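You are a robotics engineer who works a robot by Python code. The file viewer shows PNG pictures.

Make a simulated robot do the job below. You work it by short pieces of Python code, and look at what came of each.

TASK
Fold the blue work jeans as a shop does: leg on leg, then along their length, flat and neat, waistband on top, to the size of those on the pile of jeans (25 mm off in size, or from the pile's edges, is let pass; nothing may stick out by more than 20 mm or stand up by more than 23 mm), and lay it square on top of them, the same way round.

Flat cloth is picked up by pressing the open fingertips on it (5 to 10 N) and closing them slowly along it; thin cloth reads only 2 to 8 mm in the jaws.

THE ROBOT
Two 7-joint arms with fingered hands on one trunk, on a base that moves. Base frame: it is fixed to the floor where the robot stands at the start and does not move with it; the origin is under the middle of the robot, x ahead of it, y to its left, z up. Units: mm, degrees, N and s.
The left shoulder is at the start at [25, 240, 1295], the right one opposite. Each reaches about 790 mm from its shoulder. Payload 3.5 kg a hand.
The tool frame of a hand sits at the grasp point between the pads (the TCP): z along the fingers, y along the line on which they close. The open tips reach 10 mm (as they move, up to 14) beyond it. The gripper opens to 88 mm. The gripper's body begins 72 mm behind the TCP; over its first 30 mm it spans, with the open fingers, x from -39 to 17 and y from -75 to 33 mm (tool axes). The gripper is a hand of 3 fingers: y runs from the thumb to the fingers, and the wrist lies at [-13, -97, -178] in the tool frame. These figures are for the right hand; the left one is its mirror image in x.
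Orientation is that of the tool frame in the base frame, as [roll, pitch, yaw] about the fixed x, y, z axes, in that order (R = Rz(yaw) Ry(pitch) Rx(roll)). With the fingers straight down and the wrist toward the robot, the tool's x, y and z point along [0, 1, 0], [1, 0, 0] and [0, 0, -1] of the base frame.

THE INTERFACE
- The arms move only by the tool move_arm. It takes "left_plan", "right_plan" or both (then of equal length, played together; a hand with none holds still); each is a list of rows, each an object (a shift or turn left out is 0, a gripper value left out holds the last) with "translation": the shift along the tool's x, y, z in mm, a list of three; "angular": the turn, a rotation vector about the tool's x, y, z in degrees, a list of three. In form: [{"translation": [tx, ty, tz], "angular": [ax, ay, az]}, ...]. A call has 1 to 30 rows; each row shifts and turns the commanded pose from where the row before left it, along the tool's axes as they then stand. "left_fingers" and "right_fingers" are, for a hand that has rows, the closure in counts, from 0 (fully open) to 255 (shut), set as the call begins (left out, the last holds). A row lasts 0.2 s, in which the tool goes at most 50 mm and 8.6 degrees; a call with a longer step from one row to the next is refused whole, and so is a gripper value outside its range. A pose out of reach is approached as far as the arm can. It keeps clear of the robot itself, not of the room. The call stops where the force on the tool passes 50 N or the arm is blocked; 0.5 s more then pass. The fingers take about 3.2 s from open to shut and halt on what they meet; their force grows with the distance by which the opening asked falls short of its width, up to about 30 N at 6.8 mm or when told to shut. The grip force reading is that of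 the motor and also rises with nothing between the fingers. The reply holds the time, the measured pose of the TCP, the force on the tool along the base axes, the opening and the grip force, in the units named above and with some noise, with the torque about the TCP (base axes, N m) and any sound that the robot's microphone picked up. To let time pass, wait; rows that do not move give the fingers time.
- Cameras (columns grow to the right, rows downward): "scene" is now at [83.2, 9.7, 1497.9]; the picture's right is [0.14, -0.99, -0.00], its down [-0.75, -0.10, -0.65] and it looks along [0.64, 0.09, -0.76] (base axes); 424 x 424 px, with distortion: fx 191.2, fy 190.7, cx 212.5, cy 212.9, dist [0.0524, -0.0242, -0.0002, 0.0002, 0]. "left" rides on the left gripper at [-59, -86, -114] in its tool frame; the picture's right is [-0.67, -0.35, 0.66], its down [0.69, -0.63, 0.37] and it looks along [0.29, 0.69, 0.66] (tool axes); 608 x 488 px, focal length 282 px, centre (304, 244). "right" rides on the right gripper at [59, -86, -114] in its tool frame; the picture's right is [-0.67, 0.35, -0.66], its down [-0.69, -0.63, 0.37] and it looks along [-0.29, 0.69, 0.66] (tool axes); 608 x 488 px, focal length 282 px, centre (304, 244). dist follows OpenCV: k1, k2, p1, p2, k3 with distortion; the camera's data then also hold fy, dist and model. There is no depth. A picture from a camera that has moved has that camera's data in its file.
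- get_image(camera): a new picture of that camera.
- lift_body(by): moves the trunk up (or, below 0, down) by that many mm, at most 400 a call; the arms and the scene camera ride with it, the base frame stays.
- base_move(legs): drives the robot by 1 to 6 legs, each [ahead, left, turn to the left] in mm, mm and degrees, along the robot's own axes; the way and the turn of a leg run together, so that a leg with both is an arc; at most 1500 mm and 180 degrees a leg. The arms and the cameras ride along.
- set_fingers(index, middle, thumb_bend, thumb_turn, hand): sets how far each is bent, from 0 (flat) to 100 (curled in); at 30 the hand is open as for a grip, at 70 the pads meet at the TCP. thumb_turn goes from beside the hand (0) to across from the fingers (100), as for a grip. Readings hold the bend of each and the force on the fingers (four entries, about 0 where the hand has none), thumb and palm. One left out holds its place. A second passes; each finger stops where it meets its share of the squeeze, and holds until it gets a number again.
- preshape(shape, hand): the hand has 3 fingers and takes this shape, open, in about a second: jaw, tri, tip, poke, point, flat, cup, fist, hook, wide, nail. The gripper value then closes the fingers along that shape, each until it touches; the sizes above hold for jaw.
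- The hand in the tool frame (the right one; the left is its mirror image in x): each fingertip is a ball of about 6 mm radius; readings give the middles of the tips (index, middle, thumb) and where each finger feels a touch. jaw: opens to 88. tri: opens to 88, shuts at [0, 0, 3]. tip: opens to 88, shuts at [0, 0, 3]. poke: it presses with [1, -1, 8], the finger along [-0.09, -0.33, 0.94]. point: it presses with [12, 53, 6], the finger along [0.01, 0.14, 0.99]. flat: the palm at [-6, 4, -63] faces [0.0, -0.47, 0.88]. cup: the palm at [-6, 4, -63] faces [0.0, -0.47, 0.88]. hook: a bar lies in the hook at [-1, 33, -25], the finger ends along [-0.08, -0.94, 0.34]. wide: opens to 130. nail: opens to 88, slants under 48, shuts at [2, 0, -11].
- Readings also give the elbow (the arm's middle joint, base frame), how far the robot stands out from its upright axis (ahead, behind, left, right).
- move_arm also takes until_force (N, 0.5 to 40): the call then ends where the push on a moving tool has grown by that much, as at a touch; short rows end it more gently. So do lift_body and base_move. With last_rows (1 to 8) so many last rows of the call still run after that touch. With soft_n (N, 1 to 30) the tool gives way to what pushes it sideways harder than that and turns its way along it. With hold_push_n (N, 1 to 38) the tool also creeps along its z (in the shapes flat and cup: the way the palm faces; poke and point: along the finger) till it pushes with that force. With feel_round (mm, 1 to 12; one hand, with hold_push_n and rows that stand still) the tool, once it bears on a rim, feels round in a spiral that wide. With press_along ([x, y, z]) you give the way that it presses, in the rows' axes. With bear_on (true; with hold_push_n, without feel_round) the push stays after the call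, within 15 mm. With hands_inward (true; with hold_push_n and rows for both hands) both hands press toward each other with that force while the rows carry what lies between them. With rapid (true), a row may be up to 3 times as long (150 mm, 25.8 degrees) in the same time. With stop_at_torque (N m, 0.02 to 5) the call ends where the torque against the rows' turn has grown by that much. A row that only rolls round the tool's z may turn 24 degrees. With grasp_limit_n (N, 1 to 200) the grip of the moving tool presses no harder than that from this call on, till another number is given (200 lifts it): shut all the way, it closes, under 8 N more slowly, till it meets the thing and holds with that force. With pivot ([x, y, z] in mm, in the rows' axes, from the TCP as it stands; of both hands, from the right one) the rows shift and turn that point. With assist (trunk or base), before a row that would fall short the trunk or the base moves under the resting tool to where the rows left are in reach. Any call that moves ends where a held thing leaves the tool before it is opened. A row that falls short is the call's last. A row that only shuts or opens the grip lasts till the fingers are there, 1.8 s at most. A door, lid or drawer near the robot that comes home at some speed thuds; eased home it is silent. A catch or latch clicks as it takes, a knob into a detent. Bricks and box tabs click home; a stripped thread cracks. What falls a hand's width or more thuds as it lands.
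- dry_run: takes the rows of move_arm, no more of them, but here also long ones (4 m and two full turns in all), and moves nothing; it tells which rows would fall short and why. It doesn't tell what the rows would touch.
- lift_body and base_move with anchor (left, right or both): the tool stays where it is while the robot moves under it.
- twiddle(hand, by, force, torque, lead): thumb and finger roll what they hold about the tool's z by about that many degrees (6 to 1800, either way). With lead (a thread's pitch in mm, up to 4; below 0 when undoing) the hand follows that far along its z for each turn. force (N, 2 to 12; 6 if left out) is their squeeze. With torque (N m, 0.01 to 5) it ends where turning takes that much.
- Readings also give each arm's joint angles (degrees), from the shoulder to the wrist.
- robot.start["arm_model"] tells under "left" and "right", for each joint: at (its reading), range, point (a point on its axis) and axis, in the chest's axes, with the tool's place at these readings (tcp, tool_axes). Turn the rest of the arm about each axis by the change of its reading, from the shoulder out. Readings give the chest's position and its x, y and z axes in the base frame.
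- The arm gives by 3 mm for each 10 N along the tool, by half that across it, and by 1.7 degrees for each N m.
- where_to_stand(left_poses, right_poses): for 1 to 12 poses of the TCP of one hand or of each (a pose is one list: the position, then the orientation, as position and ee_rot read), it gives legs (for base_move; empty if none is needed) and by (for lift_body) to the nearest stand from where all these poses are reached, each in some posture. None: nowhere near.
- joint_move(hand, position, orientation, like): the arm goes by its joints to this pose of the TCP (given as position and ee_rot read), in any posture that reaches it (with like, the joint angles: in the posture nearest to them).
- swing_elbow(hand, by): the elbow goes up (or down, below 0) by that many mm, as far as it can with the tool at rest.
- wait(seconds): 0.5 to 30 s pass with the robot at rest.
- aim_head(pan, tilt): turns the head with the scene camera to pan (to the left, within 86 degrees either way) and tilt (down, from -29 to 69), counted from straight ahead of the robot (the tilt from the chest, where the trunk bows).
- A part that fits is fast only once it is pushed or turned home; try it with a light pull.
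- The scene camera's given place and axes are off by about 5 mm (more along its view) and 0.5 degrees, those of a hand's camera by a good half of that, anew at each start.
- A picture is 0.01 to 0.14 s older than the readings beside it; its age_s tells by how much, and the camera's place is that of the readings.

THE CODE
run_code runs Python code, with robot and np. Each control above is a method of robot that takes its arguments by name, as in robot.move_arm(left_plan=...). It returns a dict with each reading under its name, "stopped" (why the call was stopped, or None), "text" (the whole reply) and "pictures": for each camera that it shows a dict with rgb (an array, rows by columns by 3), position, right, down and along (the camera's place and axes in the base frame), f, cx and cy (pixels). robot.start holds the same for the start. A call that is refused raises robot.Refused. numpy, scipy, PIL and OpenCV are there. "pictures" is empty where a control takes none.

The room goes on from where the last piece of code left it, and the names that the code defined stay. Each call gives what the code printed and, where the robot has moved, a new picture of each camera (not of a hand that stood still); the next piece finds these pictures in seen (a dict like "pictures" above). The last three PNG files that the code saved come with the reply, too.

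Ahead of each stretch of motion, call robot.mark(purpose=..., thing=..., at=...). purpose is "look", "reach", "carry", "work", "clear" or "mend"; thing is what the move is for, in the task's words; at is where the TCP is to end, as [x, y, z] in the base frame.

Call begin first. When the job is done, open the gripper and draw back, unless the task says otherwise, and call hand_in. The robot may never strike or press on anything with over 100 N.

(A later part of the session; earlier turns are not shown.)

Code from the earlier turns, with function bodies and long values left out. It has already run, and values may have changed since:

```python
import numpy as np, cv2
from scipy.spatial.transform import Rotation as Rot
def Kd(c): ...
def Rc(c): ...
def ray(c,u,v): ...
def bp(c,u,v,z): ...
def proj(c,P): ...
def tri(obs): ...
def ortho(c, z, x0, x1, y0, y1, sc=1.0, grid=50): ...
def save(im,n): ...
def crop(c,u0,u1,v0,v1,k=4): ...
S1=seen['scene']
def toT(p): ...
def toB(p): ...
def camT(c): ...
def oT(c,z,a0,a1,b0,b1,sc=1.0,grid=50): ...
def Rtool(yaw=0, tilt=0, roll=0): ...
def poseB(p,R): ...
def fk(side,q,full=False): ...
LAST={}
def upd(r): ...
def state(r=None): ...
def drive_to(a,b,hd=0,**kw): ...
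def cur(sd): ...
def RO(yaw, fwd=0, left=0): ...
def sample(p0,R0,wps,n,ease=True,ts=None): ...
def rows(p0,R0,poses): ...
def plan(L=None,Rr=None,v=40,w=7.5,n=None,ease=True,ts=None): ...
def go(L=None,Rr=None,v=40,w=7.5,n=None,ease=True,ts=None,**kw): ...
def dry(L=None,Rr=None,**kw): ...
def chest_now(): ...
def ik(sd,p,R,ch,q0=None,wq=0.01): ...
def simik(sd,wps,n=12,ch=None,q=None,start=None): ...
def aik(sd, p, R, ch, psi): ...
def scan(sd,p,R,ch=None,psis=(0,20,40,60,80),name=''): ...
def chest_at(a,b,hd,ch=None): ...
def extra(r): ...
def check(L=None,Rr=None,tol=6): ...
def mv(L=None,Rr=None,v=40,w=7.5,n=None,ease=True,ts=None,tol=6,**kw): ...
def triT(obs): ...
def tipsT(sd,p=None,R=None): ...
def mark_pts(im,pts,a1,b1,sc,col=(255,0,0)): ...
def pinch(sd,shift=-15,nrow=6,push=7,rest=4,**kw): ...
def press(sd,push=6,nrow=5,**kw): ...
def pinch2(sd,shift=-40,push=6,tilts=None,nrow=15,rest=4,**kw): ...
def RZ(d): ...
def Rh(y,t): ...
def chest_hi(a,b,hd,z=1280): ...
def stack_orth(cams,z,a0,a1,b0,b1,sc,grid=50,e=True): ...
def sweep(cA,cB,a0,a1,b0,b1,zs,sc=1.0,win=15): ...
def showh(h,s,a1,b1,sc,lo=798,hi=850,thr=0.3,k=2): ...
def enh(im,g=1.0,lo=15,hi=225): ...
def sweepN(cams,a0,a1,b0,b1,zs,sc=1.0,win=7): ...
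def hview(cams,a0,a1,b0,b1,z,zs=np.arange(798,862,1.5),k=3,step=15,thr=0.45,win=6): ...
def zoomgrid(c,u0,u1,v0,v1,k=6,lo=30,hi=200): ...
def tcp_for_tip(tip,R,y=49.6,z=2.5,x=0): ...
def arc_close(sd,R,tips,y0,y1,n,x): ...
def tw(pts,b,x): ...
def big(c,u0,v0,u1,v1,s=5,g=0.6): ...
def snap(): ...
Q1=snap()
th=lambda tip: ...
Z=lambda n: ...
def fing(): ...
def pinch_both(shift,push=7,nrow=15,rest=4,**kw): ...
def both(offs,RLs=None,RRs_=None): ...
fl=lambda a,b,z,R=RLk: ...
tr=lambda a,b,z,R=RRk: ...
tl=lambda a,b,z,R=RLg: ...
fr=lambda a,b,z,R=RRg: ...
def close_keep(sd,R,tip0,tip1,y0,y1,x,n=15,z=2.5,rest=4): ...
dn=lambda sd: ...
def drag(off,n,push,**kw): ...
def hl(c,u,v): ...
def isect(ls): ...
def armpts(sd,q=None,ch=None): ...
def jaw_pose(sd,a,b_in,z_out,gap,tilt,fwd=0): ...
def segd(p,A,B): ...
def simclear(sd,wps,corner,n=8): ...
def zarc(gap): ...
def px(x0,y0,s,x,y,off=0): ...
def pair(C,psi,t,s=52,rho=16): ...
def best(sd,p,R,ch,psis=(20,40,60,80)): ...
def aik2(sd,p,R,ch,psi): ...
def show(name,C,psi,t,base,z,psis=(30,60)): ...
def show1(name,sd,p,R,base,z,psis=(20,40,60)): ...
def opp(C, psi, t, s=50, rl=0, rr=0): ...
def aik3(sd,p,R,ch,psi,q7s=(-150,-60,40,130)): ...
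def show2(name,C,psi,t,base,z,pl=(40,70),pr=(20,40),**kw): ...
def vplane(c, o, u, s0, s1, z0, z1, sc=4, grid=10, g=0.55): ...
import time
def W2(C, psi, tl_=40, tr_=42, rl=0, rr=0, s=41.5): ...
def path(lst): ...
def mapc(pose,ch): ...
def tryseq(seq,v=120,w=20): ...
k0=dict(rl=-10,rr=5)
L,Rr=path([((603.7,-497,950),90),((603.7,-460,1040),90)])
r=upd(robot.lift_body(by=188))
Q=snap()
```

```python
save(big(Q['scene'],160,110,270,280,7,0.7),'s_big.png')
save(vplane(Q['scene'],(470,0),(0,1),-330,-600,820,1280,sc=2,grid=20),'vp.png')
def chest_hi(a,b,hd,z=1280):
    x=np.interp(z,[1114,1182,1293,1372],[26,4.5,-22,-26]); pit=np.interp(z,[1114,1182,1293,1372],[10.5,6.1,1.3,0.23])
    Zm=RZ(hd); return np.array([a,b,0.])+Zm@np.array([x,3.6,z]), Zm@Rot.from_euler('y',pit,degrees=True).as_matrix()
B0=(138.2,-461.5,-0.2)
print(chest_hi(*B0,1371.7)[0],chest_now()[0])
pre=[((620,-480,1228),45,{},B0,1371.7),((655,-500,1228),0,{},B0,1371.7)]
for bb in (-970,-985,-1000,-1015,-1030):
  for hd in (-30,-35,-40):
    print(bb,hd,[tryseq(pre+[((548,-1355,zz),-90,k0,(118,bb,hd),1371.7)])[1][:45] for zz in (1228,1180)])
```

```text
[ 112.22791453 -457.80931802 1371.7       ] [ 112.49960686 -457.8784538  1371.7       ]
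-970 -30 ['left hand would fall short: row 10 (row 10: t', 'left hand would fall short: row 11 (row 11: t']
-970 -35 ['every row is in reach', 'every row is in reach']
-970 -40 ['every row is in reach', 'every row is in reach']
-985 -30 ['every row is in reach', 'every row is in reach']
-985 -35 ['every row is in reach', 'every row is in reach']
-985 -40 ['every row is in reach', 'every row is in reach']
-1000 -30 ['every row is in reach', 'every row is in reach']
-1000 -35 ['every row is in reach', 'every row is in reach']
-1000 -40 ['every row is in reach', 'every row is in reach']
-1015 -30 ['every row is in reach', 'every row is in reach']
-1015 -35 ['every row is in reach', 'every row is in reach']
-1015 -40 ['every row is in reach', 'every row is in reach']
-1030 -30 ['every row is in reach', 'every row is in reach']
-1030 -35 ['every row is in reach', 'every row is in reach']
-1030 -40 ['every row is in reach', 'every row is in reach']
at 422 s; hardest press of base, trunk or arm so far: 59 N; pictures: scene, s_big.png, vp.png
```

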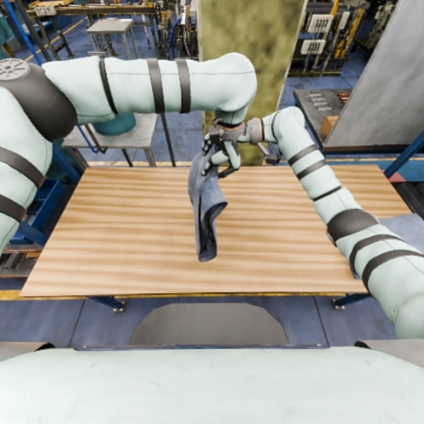

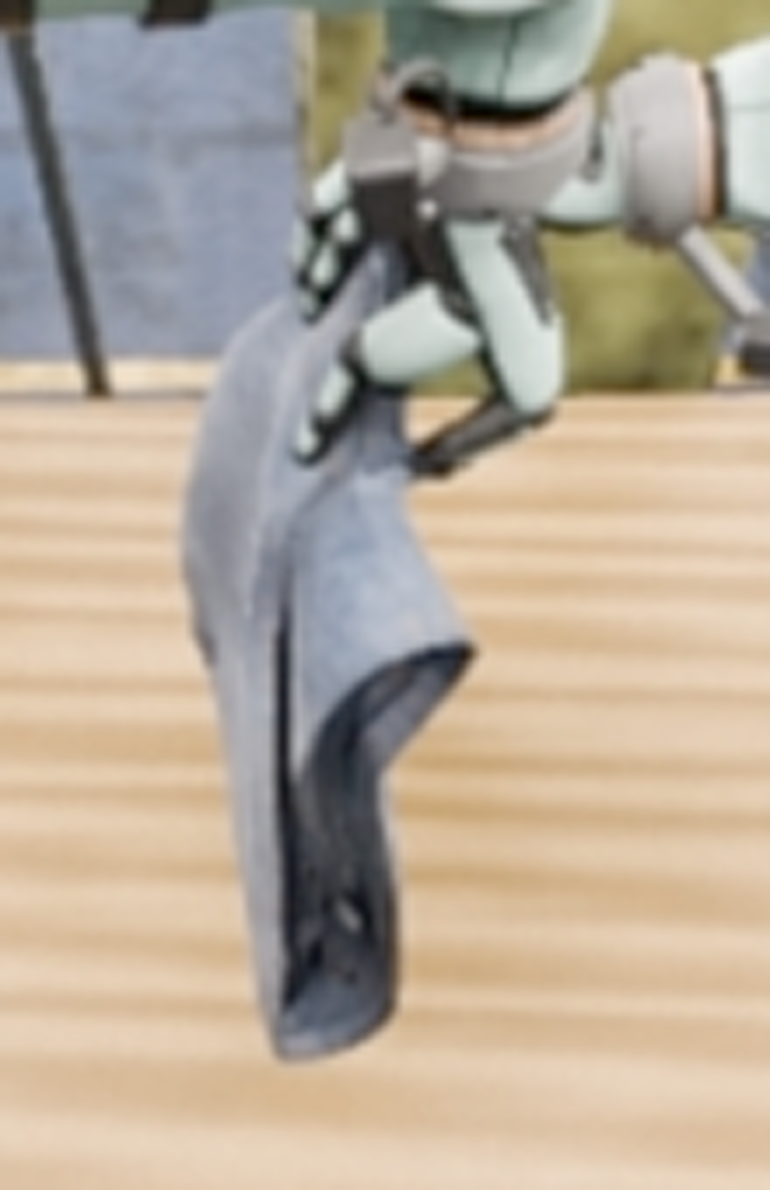

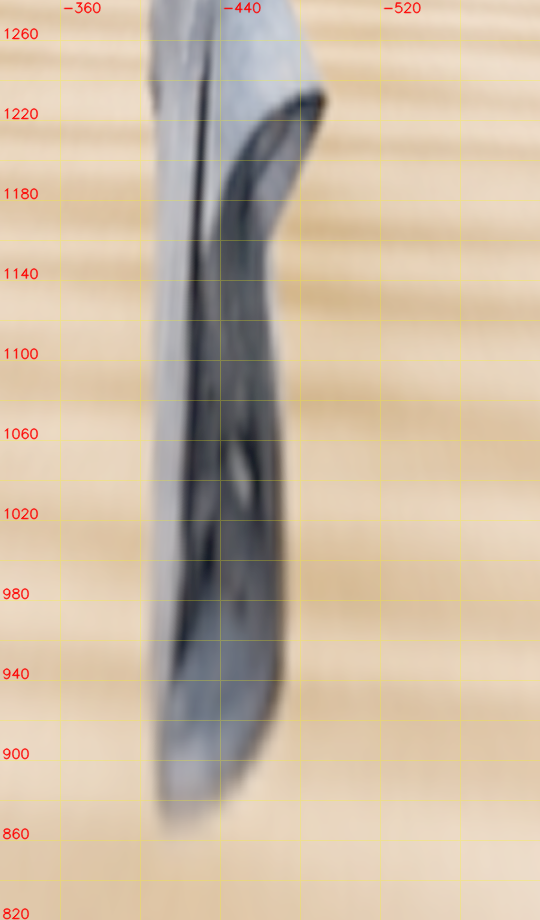

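```python
chT=chest_hi(118,-1000,-35,1371.7)
Lf,Rf=[mapc(x,chT) for x in W2((548,-1355,1245),-90,**k0)]
print(Lf[0],Rf[0])
L,Rr=path([((620,-478,1238),45,dict(rl=-3,rr=1)),((655,-497,1245),0,dict(rl=-6,rr=3))])
dry(L+[Lf],Rr+[Rf],v=40,w=7)
robot.mark(purpose='carry',thing='folded blue jeans',at=[float(x) for x in toB((507,-1355,1245))])
r=mv(L,Rr,n=18)
Q=snap()
save(big(Q['scene'],130,90,330,290,4.5,0.7),'s_big.png')
```

```text
[ 724.00111546 -480.98773827 1243.32567337] [ 660.56248357 -534.73594144 1250.46599449]
28 rows: every row is in reach
left fingertips at the last pose, as now bent (base frame): [[805.0, -330.0, 1241.0], [796.0, -341.0, 1237.0], [812.0, -345.0, 1254.0]]
right fingertips at the last pose, as now bent (base frame): [[758.0, -399.0, 1252.0], [752.0, -407.0, 1252.0], [743.0, -392.0, 1238.0]]
left T [ 647.1 -456.6 1244.4] y [-0.77  0.   -0.64] z [ 0.63  0.1  -0.77] F [-3.3 -3.5 -3.5] open 0.0 grip 22.0 q [89.2, 20.1, -62.6, 70.5, 129.0, -129.2, -63.1] elb [ 471. -237. 1398.]
right T [ 656.5 -537.5 1251.9] y [ 0.75 -0.    0.67] z [ 0.67  0.05 -0.74] F [ 2.3  5.2 -2.1] open 2.1 grip 22.4 q [30.3, 10.7, -26.9, 120.8, 6.8, -89.1, 63.4] elb [ 329. -726. 1129.]
t 426.5 base T [ 138.2 -461.5] -0.2 chest T [ 111.9 -457.2 1372.7] chest z ax [ 0.004 -0.     1.   ] out [540.0, 260.0, 310.0, 340.0] trunk [-446.0, 8.0] stopped None
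at 427 s; hardest press of base, trunk or arm so far: 59 N; pictures: scene, right, left, s_big.png
```

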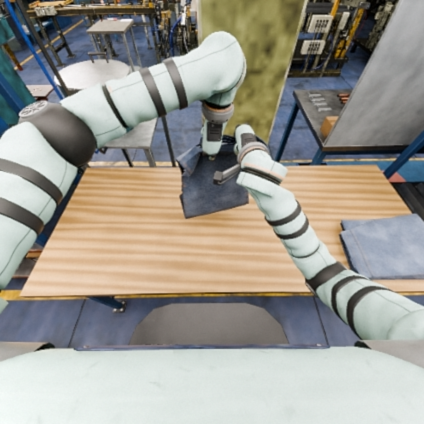

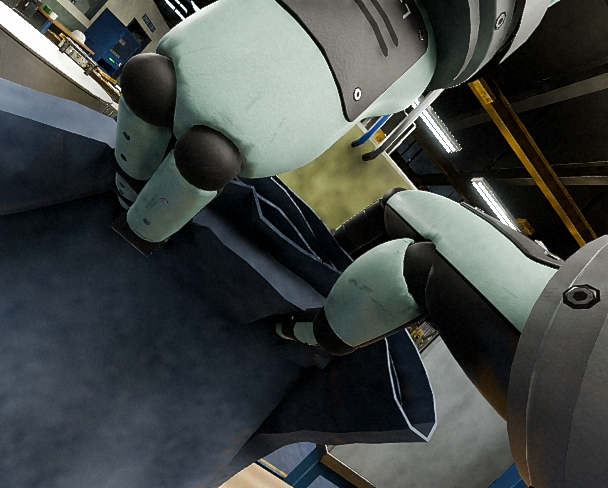

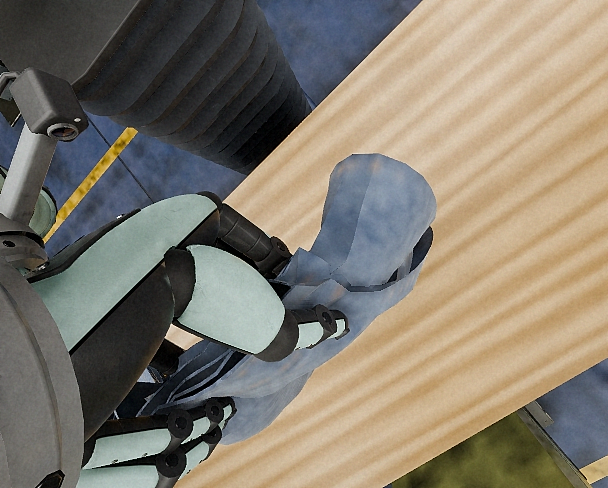

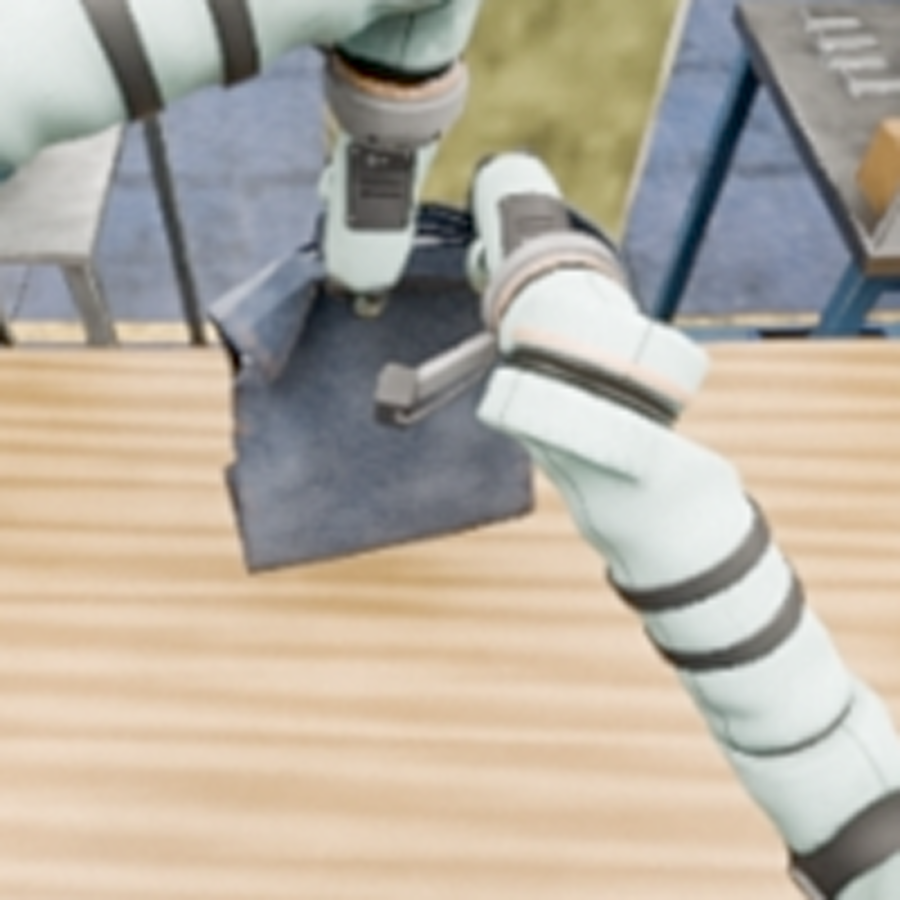

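```python
for i in range(3):
    time.sleep(0.4); c=robot.get_image(camera='scene')['pictures']['scene']
    save(big(c,160,130,270,240,7,0.7),f's_{i}.png')
Qs=c
print(camT(c)['position'])
```

```text
[ 206.63927875 -458.34981016 1570.3       ]
at 429 s; hardest press of base, trunk or arm so far: 59 N; pictures: s_0.png, s_1.png, s_2.png
```

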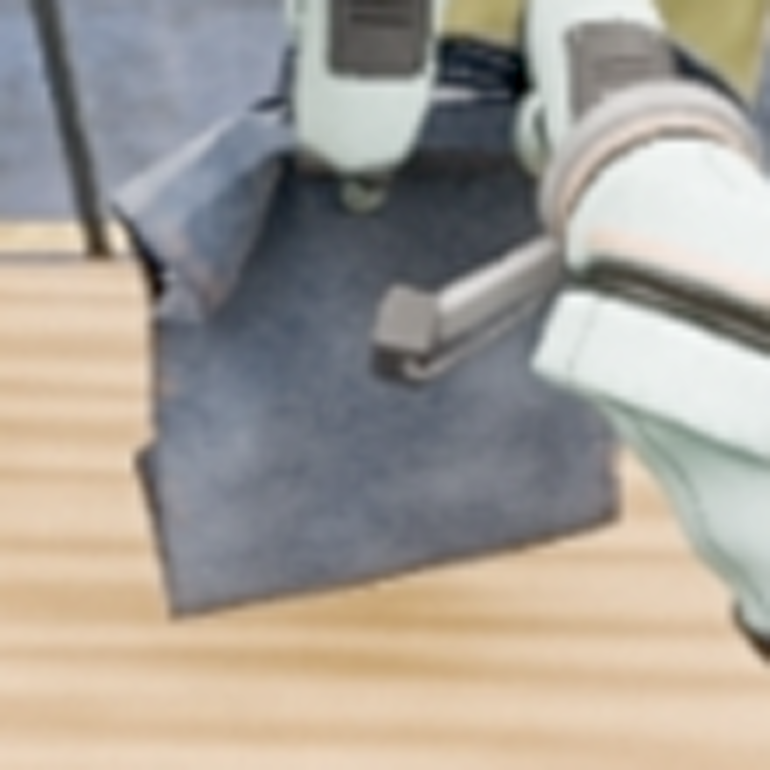

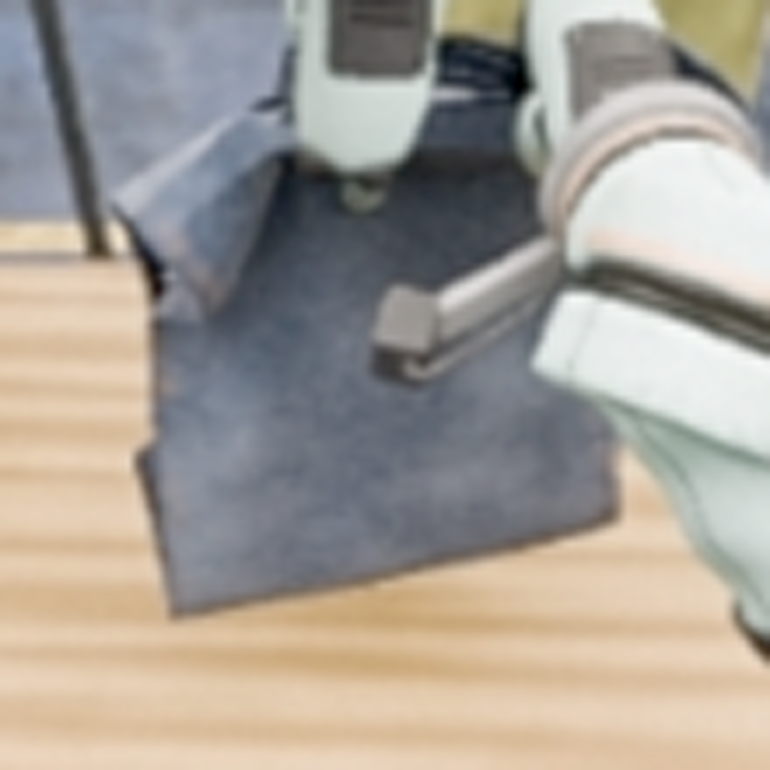

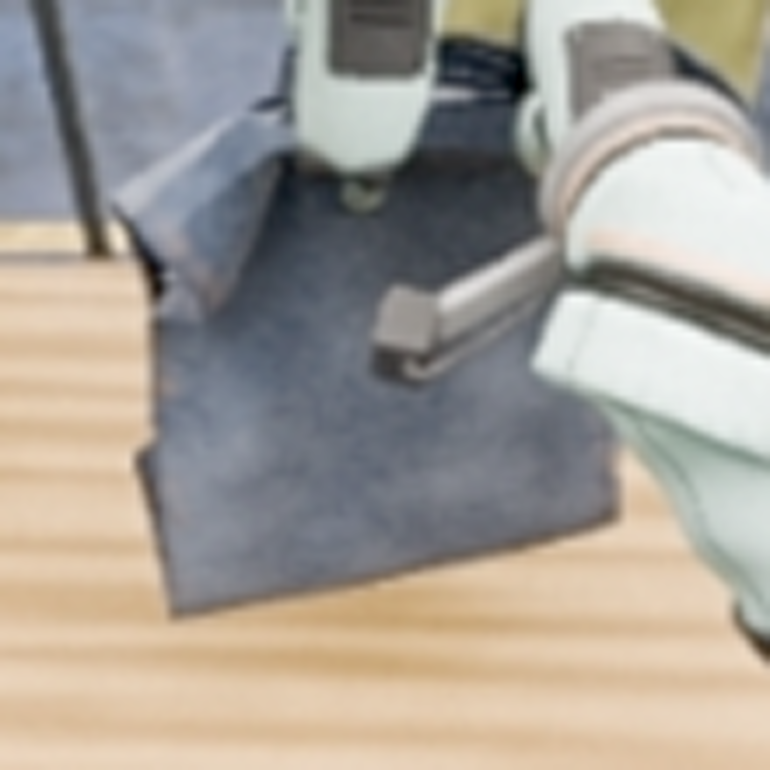

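```python
cT=camT(Qs); o=cT['position']
def rayd(c,u,v):
    d=ray(c,u,v); return d[1] if isinstance(d,tuple) else d
for nm,(u,v) in dict(BL=(184.1,217.6),BR=(248.1,203.5),crotch=(179.0,194.5),TL=(175.5,158.5)).items():
    d=rayd(cT,u,v)
    print(nm,[np.round(o+d*(a-o[0])/d[0]).astype(int).tolist() for a in (620,640,660,680,700,720,740)])
# earlier side view
cS=camT(Q_hang['scene']) if 'Q_hang' in globals() else None
for sd in ('left','right'):
    tp=tipsT(sd); print(sd,np.round(tp.mean(0)),np.round(proj(cT,tp)))
```

```text
BL [[620, -349, 943], [640, -344, 912], [660, -338, 882], [680, -333, 852], [700, -328, 821], [720, -322, 791], [740, -317, 761]]
BR [[620, -586, 1032], [640, -593, 1006], [660, -599, 980], [680, -605, 954], [700, -611, 928], [720, -617, 902], [740, -624, 876]]
crotch [[620, -349, 1083], [640, -344, 1059], [660, -339, 1035], [680, -333, 1012], [700, -328, 988], [720, -323, 965], [740, -317, 941]]
TL [[620, -361, 1231], [640, -357, 1215], [660, -352, 1198], [680, -347, 1182], [700, -343, 1165], [720, -338, 1149], [740, -333, 1132]]
left [ 652. -456. 1243.] [[209. 150.]
 [214. 149.]
 [209. 141.]]
right [ 658. -539. 1248.] [[239. 141.]
 [243. 141.]
 [242. 150.]]
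at 429 s; hardest press of base, trunk or arm so far: 59 N; pictures: none, as the robot has not moved
```

```python
for kw in (dict(rl=-10,rr=5,tl_=44,tr_=30,s=40.5),dict(rl=-8,rr=5,tl_=45,tr_=25,s=40.5)):
  for psi in (-90,-96,-102):
    for hd in (-35,-42):
        print(kw['tr_'],psi,hd,[(bb,tryseq([((548,-1355,1245),psi,kw,(118,bb,hd),1371.7),((548,-1355,1180),psi,kw,(118,bb,hd),1371.7)],v=60,w=10)[1][:60].replace('would fall short','')) for bb in (-985,-1015,-1045)])
```

```text
30 -90 -35 [(-985, 'every row is in reach'), (-1015, 'every row is in reach'), (-1045, 'every row is in reach')]
30 -90 -42 [(-985, 'every row is in reach'), (-1015, 'every row is in reach'), (-1045, 'every row is in reach')]
30 -96 -35 [(-985, 'every row is in reach'), (-1015, 'every row is in reach'), (-1045, 'right hand : row 7, 8, 9, 10 (row 7: the arm')]
30 -96 -42 [(-985, 'every row is in reach'), (-1015, 'every row is in reach'), (-1045, 'right hand : row 7, 8, 9 (row 7: the arm wou')]
30 -102 -35 [(-985, 'every row is in reach'), (-1015, 'right hand : row 8, 9, 10 (row 8: the arm wo'), (-1045, 'right hand : row 8, 9, 10, 11 (row 8: the ar')]
30 -102 -42 [(-985, 'every row is in reach'), (-1015, 'right hand : row 7, 8, 9, 10 (row 7: the arm'), (-1045, 'right hand : row 7, 8, 9, 10 (row 7: the arm')]
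25 -90 -35 [(-985, 'every row is in reach'), (-1015, 'every row is in reach'), (-1045, 'right hand : row 8 (row 8: the arm would mee')]
25 -90 -42 [(-985, 'every row is in reach'), (-1015, 'every row is in reach'), (-1045, 'right hand : row 6, 7 (row 6: the arm would ')]
25 -96 -35 [(-985, 'every row is in reach'), (-1015, 'right hand : row 8, 9, 10 (row 8: the arm wo'), (-1045, 'right hand : row 7, 8, 9, 10 (row 7: the arm')]
25 -96 -42 [(-985, 'every row is in reach'), (-1015, 'right hand : row 7, 8, 9 (row 7: the arm wou'), (-1045, 'right hand : row 7, 8, 9 (row 7: the arm wou')]
25 -102 -35 [(-985, 'every row is in reach'), (-1015, 'left hand : row 11 (row 11: the arm would me'), (-1045, 'right hand : row 7, 8, 9, 10, 11 (row 7: the')]
25 -102 -42 [(-985, 'right hand : row 8 (row 8: the arm would mee'), (-1015, 'right hand : row 7, 8, 9, 10 (row 7: the arm'), (-1045, 'right hand : row 7, 8, 9, 10 (row 7: the arm')]
at 429 s; hardest press of base, trunk or arm so far: 59 N; pictures: scene
```

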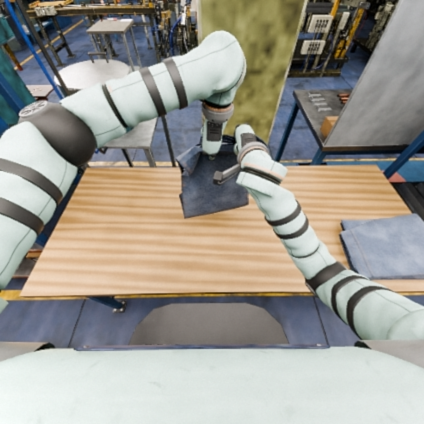

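```python
k1=dict(rl=-10,rr=5,tl_=44,tr_=30,s=40.5)
BT=(118,-990,-37)
chT=chest_hi(*BT,1371.7)
Lf,Rf=[mapc(x,chT) for x in W2((548,-1355,1245),-94,**k1)]
r=mv([Lf],[Rf],n=12)
time.sleep(1.5)
Q=snap(); Qh2=Q
save(big(Q['scene'],130,90,330,290,4.5,0.7),'s_big.png')
# find stored scene pictures that look to the right
seen_=[]
def walk(n,x,d=0):
    if isinstance(x,dict):
        if 'rgb' in x and 'along' in x:
            if x['rgb'].shape[0]==424: seen_.append((n,x))
        elif d<2:
            for k,v in x.items(): walk(n+'.'+str(k),v,d+1)
for n,x in list(globals().items()):
    if n not in ('seen_',): walk(n,x)
out=[]
for n,x in seen_:
    try:
        c=camT(x); al=np.array(c['along']); out.append((round(np.degrees(np.arctan2(al[1],al[0]))),n,np.round(c['position']).tolist()))
    except Exception as e: pass
print(sorted(out)[:8])
```

```text
left T [ 730.3 -469.3 1244.2] y [-0.38  0.61 -0.69] z [ 0.52 -0.48 -0.71] F [-8.4 -3.8 -3.9] open 0.0 grip 22.0 q [89.6, 19.5, -62.6, 56.2, 112.9, -112.1, -141.3] elb [ 471. -241. 1399.]
right T [ 668.4 -520.9 1250.9] y [ 0.47 -0.73  0.5 ] z [ 0.34 -0.38 -0.86] F [ 7.7  1.4 -1.7] open 0.0 grip 22.1 q [56.6, -8.9, -28.7, 78.6, 24.8, -165.5, 143.4] elb [ 398. -596. 1221.]
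t 433.2 base T [ 138.2 -461.5] -0.2 chest T [ 112.5 -456.3 1372.7] chest z ax [0.004 0.001 1.   ] out [630.0, 260.0, 310.0, 310.0] trunk [-446.0, 8.0] stopped None
[(-57, 'S1', [51.0, -74.0, 1507.0]), (-46, 'P1.scene', [191.0, -424.0, 1508.0]), (-46, 'S2', [191.0, -424.0, 1508.0]), (-36, 'Q1.scene', [222.0, -757.0, 1470.0]), (-11, 'cT', [115.0, -489.0, 1570.0]), (-3, 'P0.scene', [84.0, -6.0, 1498.0]), (-3, 'c0', [84.0, -6.0, 1498.0]), (-3, 's.pictures.scene', [84.0, -6.0, 1498.0])]
at 435 s; hardest press of base, trunk or arm so far: 59 N; pictures: scene, right, left, s_big.png
```

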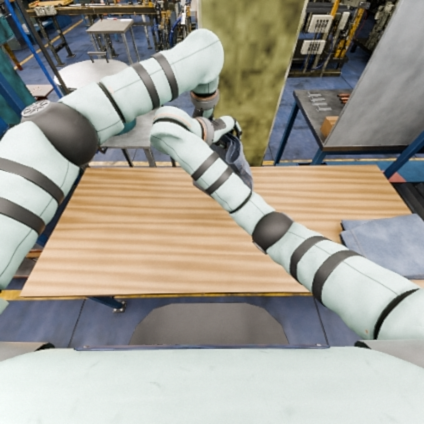

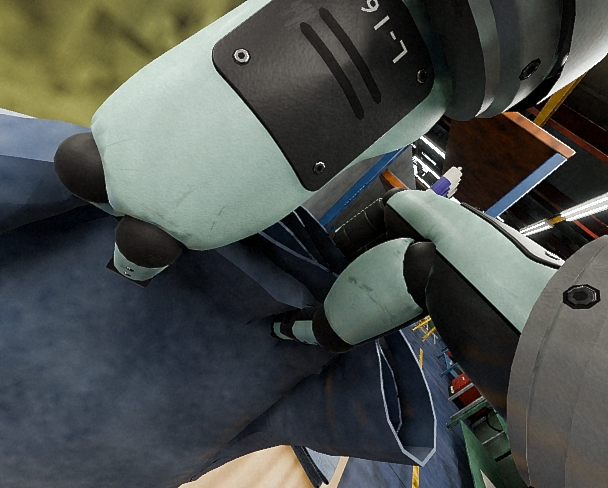

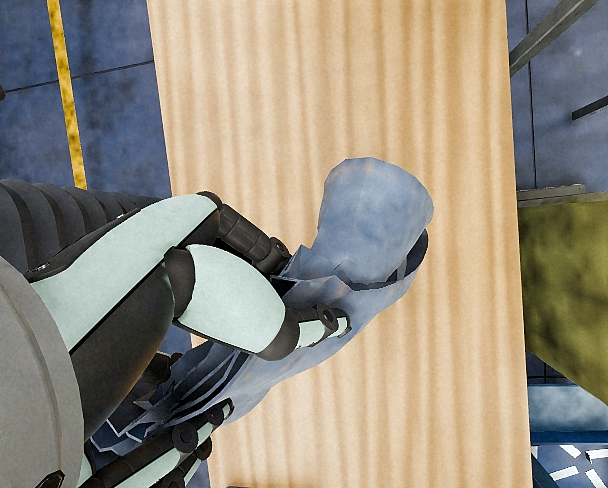

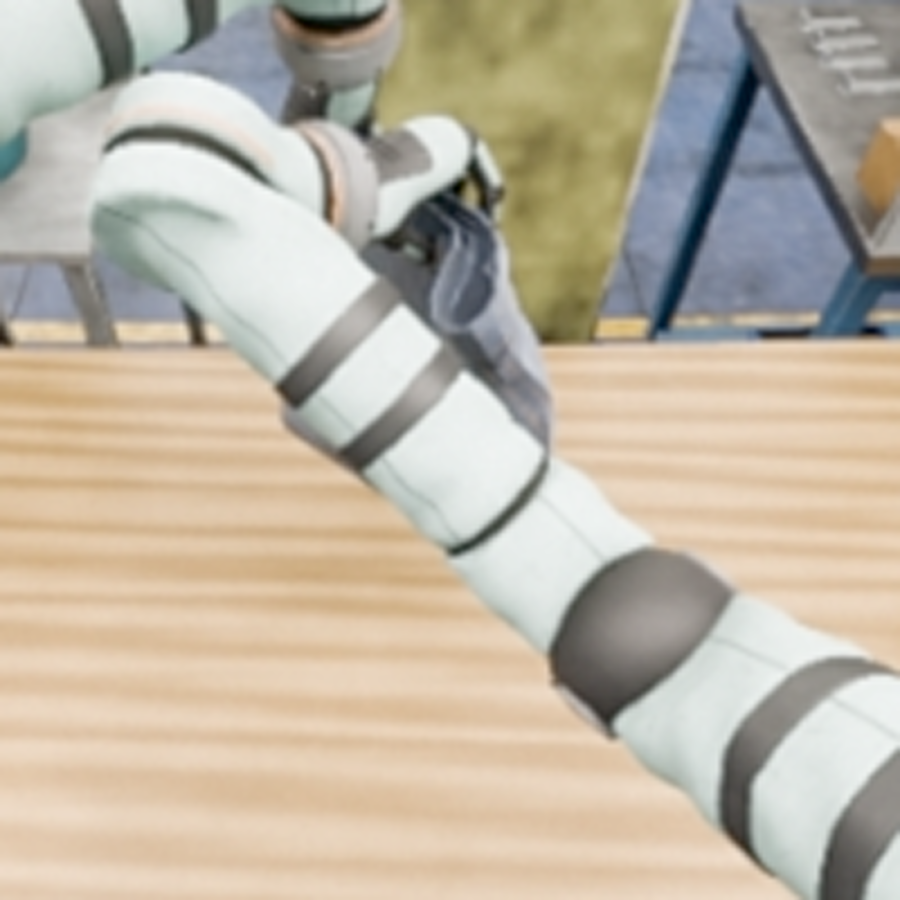

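```python
save(big(S1,0,0,424,424,2,0.7),'a.png'); save(big(Q1['scene'],0,0,424,424,2,0.7),'b.png')
cT=camT(Q['scene']); o=cT['position']
d=rayd(cT,192.5,182.5); print([np.round(o+d*(z-o[2])/d[2]).astype(int).tolist() for z in (880,900,920,940)])
print(np.round(tipsT('left'),1),np.round(tipsT('right'),1))
save(oT(Q['left'],1100,500,950,-750,-250,2,50),'o.png'); print(camT(Q['left'])['position'])
```

```text
[[869, -362, 880], [850, -365, 900], [831, -368, 920], [811, -371, 940]]
[[ 734.3 -466.3 1239. ]
 [ 722.7 -475.8 1237.6]
 [ 743.1 -477.6 1254.9]] [[ 677.4 -522.6 1250.4]
 [ 664.4 -532.8 1249.2]
 [ 657.7 -513.8 1240. ]]
[ 749.0592202  -431.86175407 1391.7       ]
at 435 s; hardest press of base, trunk or arm so far: 59 N; pictures: a.png, b.png, o.png
```

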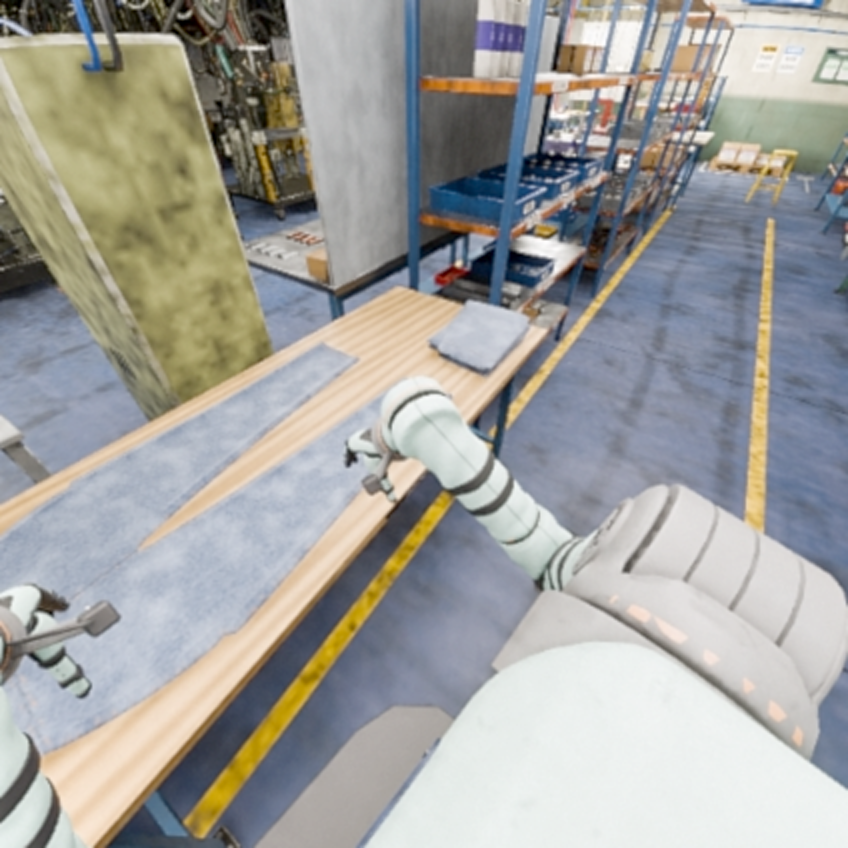

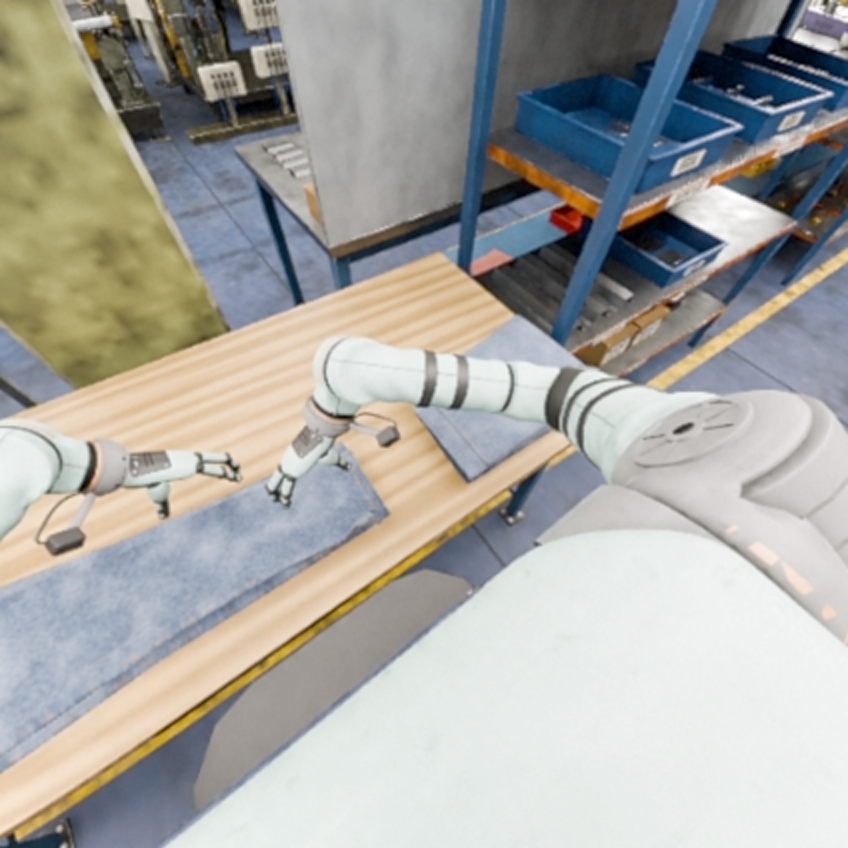

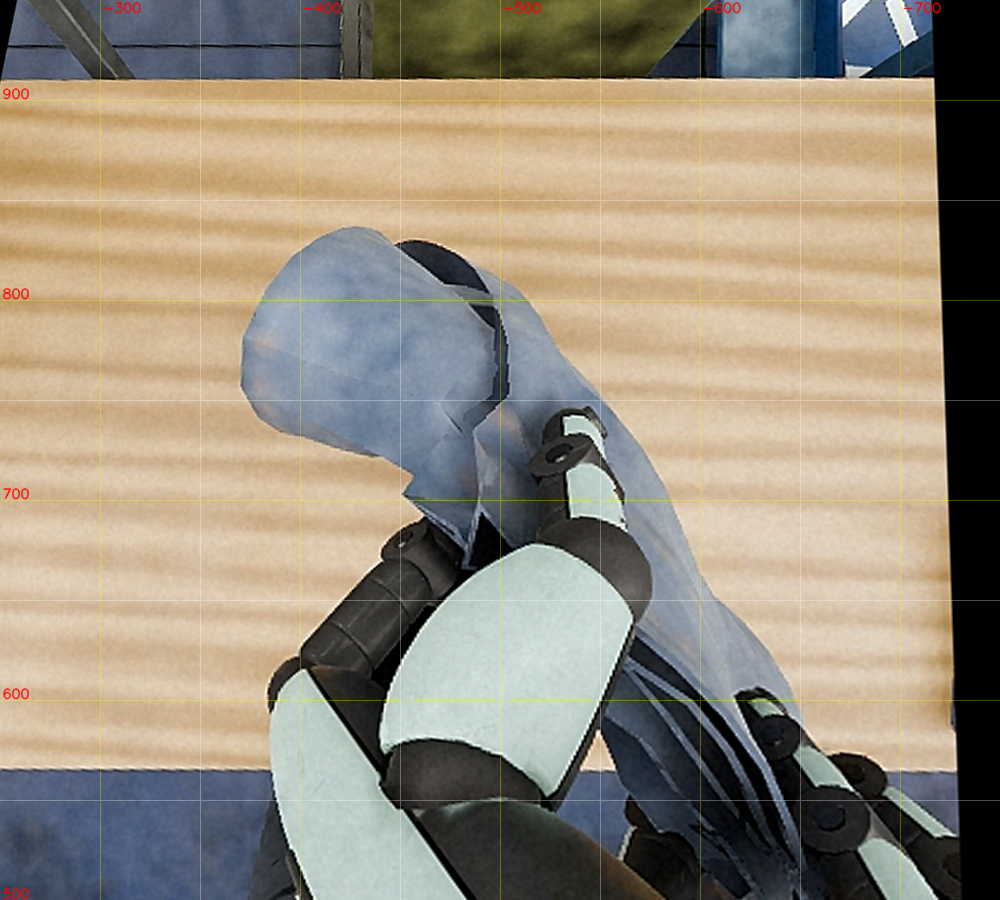

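```python
print('post at shelf',triT([(S1,247,116),(Q1['scene'],302,109)]))
print('rear post at shelf',triT([(S1,210,108),(Q1['scene'],243,76)]))
for kw in (dict(rl=0,rr=0,tl_=44,tr_=32,s=40),dict(rl=0,rr=0,tl_=50,tr_=36,s=40),dict(rl=-4,rr=0,tl_=46,tr_=33,s=40)):
  for psi in (-90,-96):
    for hd in (-32,-37,-42):
        print(kw['rl'],kw['tr_'],psi,hd,[(bb,tryseq([((548,-1355,1245),psi,kw,(122,bb,hd),1371.7),((548,-1355,1160),psi,kw,(122,bb,hd),1371.7)],v=60,w=10)[1][:40].replace('would fall short','')) for bb in (-990,-1015,-1040)])
```

```text
post at shelf (array([  695.5, -1536.6,  1041.4]), [array([1.8, 1.4]), array([-2.6, -3.2])])
rear post at shelf (array([ 1016.4, -1486.8,  1060.7]), [array([0.3, 0.7]), array([-0.3, -1.4])])
0 32 -90 -32 [(-990, 'every row is in reach'), (-1015, 'every row is in reach'), (-1040, 'right hand : row 2 (row ')]
0 32 -90 -37 [(-990, 'every row is in reach'), (-1015, 'every row is in reach'), (-1040, 'right hand : row 2 (row ')]
0 32 -90 -42 [(-990, 'every row is in reach'), (-1015, 'every row is in reach'), (-1040, 'right hand : row 2, 3, 4')]
0 32 -96 -32 [(-990, 'every row is in reach'), (-1015, 'right hand : row 2, 3 (r'), (-1040, 'right hand : row 1, 2, 3')]
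0 32 -96 -37 [(-990, 'every row is in reach'), (-1015, 'right hand : row 1, 2 (r'), (-1040, 'right hand : row 1, 2 (r')]
0 32 -96 -42 [(-990, 'every row is in reach'), (-1015, 'right hand : row 2, 3, 4'), (-1040, 'left hand : row 4 (row 4')]
0 36 -90 -32 [(-990, 'every row is in reach'), (-1015, 'every row is in reach'), (-1040, 'every row is in reach')]
0 36 -90 -37 [(-990, 'every row is in reach'), (-1015, 'every row is in reach'), (-1040, 'right hand : row 2 (row ')]
0 36 -90 -42 [(-990, 'every row is in reach'), (-1015, 'every row is in reach'), (-1040, 'right hand : row 2, 3, 4')]
0 36 -96 -32 [(-990, 'every row is in reach'), (-1015, 'right hand : row 2 (row '), (-1040, 'right hand : row 2, 3 (r')]
0 36 -96 -37 [(-990, 'every row is in reach'), (-1015, 'right hand : row 2 (row '), (-1040, 'right hand : row 1, 2 (r')]
0 36 -96 -42 [(-990, 'every row is in reach'), (-1015, 'right hand : row 2, 3, 4'), (-1040, 'right hand : row 1, 2, 3')]
-4 33 -90 -32 [(-990, 'every row is in reach'), (-1015, 'every row is in reach'), (-1040, 'right hand : row 2 (row ')]
-4 33 -90 -37 [(-990, 'every row is in reach'), (-1015, 'every row is in reach'), (-1040, 'right hand : row 2 (row ')]
-4 33 -90 -42 [(-990, 'every row is in reach'), (-1015, 'every row is in reach'), (-1040, 'right hand : row 2, 3, 4')]
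-4 33 -96 -32 [(-990, 'every row is in reach'), (-1015, 'right hand : row 2 (row '), (-1040, 'right hand : row 2 (row ')]
-4 33 -96 -37 [(-990, 'every row is in reach'), (-1015, 'right hand : row 1, 2 (r'), (-1040, 'right hand : row 1, 2 (r')]
-4 33 -96 -42 [(-990, 'every row is in reach'), (-1015, 'right hand : row 2 (row '), (-1040, 'right hand : row 1, 2, 3')]
at 436 s; hardest press of base, trunk or arm so far: 59 N; pictures: scene
```

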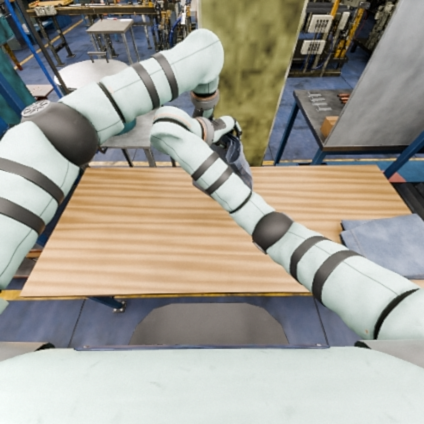

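```python
k2=dict(rl=0,rr=0,tl_=45,tr_=33,s=40)
BT=(120,-992,-35)
chT=chest_hi(*BT,1371.7)
Lf,Rf=[mapc(x,chT) for x in W2((548,-1352,1245),-92,**k2)]
r=mv([Lf],[Rf],n=4)
time.sleep(1.5)
Q=snap(); Qh3=Q
save(big(Q['scene'],160,110,290,230,7,0.7),'s_big.png')
save(oT(Q['left'],1100,500,950,-750,-250,2,50),'o.png'); print(camT(Q['left'])['position'])
```

```text
left T [ 726.7 -487.6 1243. ] y [-0.38  0.59 -0.71] z [ 0.38 -0.6  -0.7 ] F [-6.4 -2.8 -4.5] open 0.0 grip 21.9 q [89.0, 16.7, -58.0, 48.8, 117.1, -112.4, -152.2] elb [ 470. -254. 1394.]
right T [ 663.3 -537.5 1251.4] y [ 0.45 -0.71  0.54] z [ 0.3  -0.45 -0.84] F [ 6.3  1.3 -0.3] open 0.0 grip 21.7 q [55.2, -9.7, -27.1, 78.2, 18.5, -165.5, 138.2] elb [ 393. -594. 1215.]
t 436.8 base T [ 138.2 -461.5] -0.2 chest T [ 112.8 -456.9 1372.7] chest z ax [0.004 0.    1.   ] out [650.0, 260.0, 300.0, 320.0] trunk [-446.0, 8.0] stopped None
[ 764.02110006 -438.74304401 1384.        ]
at 438 s; hardest press of base, trunk or arm so far: 59 N; pictures: scene, right, left, s_big.png, o.png
```

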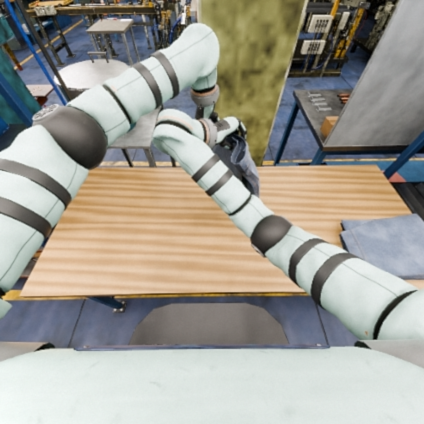

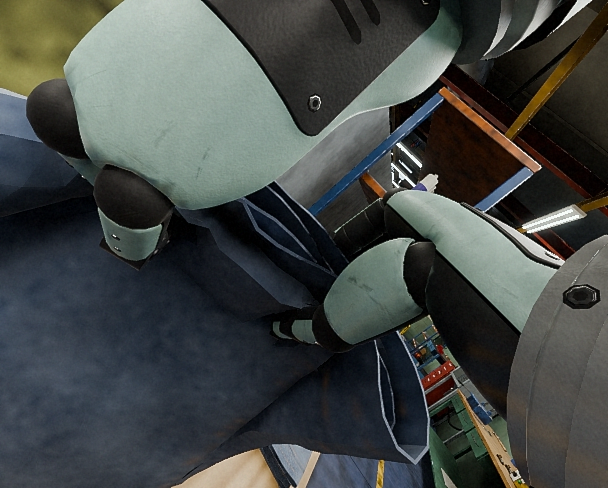

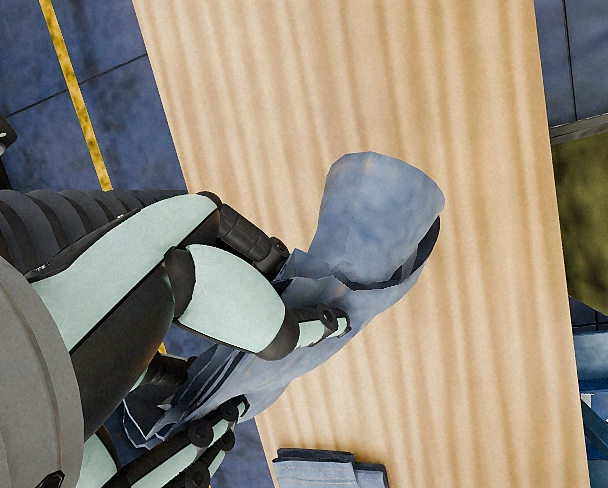

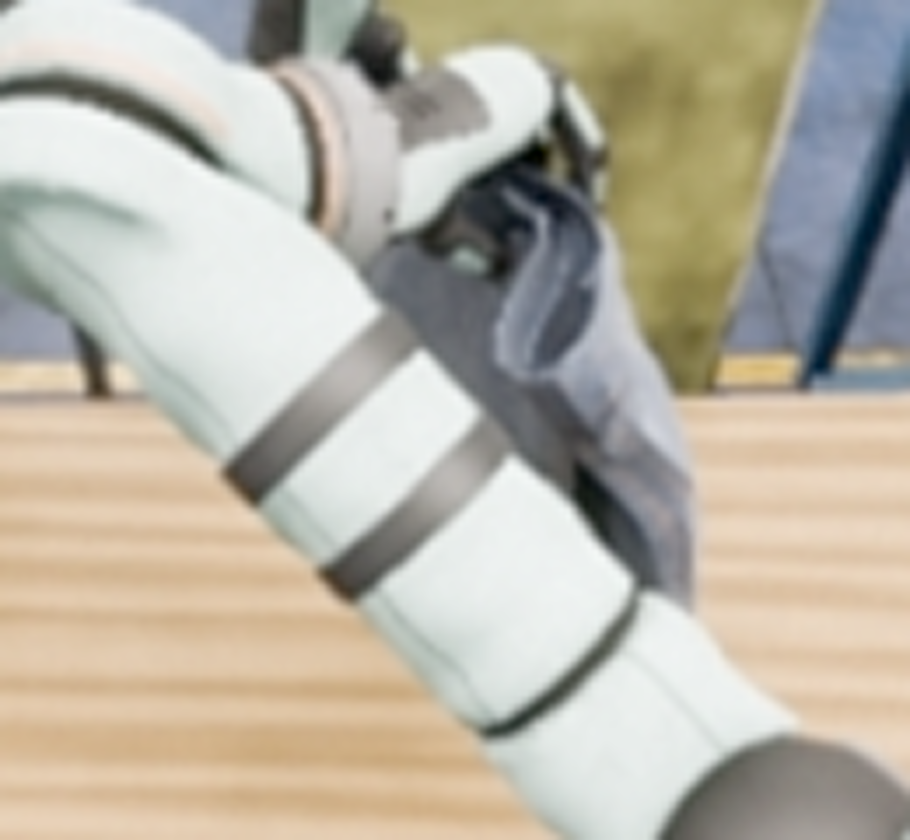

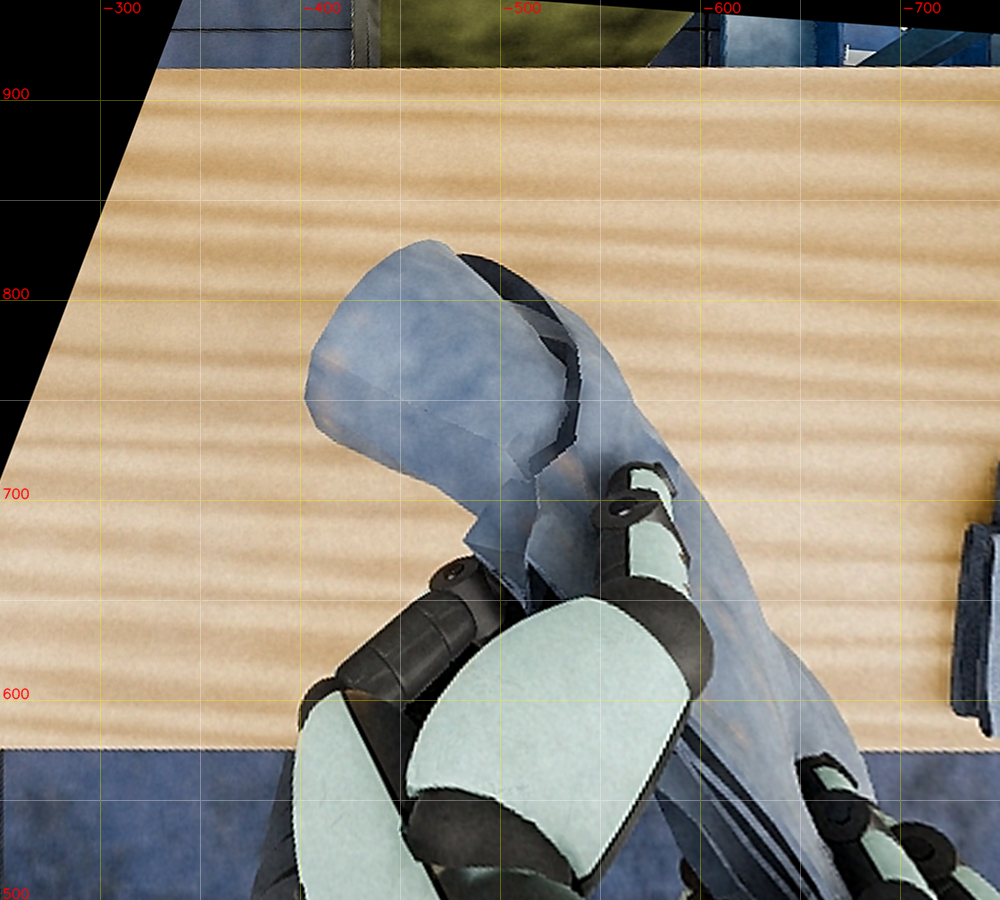

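```python
def legs_to(pts):
    x,y,h=LAST['robot x, y, heading']; out=[]
    for a,b,hd in pts:
        t=toB([a,b,0])[:2]; g=t-[x,y]; dth=hd+11-h
        m=np.radians(h+dth/2); c,s_=np.cos(m),np.sin(m)
        d=np.array([c*g[0]+s_*g[1],-s_*g[0]+c*g[1]])/np.sinc(np.radians(dth/2)/np.pi)
        out.append([float(d[0]),float(d[1]),float(dth)]); x,y,h=t[0],t[1],hd+11
    return out
def pin(sd):
    tp=tipsT(sd); return (tp[:2].mean(0)+tp[2])/2
print(pin('left'),pin('right'),np.linalg.norm(pin('left')-pin('right')))
lg=legs_to([(118,-727,-17.5),BT]); print(lg)
r=upd(robot.base_move(legs=lg)); extra(r); state()
print(pin('left'),pin('right'))
time.sleep(2)
Q=snap(); Qh4=Q
save(big(Q['scene'],130,100,330,300,4.5,0.7),'s_big.png')
save(oT(Q['left'],850,330,850,-1500,-950,2,50),'o.png'); print(camT(Q['left'])['position'])
```

```text
[ 732.16544506 -493.18373862 1245.16127703] [ 659.29354107 -537.53484996 1245.368261  ] 85.30755131249312
[[20.987863651270654, -266.40957952569846, -17.3], [119.464069430291, -237.7096102485146, -17.5]]
left T [  590.  -1341.5  1242.8] y [ 0.02  0.7  -0.71] z [-0.02 -0.71 -0.7 ] F [-8.2  1.5 -4.5] open 0.0 grip 22.0 q [89.0, 16.8, -57.9, 49.0, 117.2, -112.5, -152.1] elb [  509. -1002.  1394.]
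right T [  509.1 -1347.9  1250.5] y [-0.02 -0.84  0.54] z [-0.01 -0.54 -0.84] F [ 6.5 -2.  -1.6] open 0.0 grip 21.9 q [55.2, -9.7, -27.0, 78.3, 18.4, -165.5, 138.1] elb [  255. -1239.  1215.]
t 441.6 base T [ 119.1 -983.8] -34.4 chest T [  98.7 -972.6 1372.7] chest z ax [ 0.003 -0.005  1.   ] out [650.0, 260.0, 300.0, 320.0] trunk [-447.0, 8.0] stopped None
[  591.18205498 -1348.54537019  1244.94574323] [  506.25945062 -1345.66641749  1243.97742873]
[  649.23750716 -1320.64431218  1382.9       ]
at 444 s; hardest press of base, trunk or arm so far: 59 N; pictures: scene, right, left, s_big.png, o.png
```

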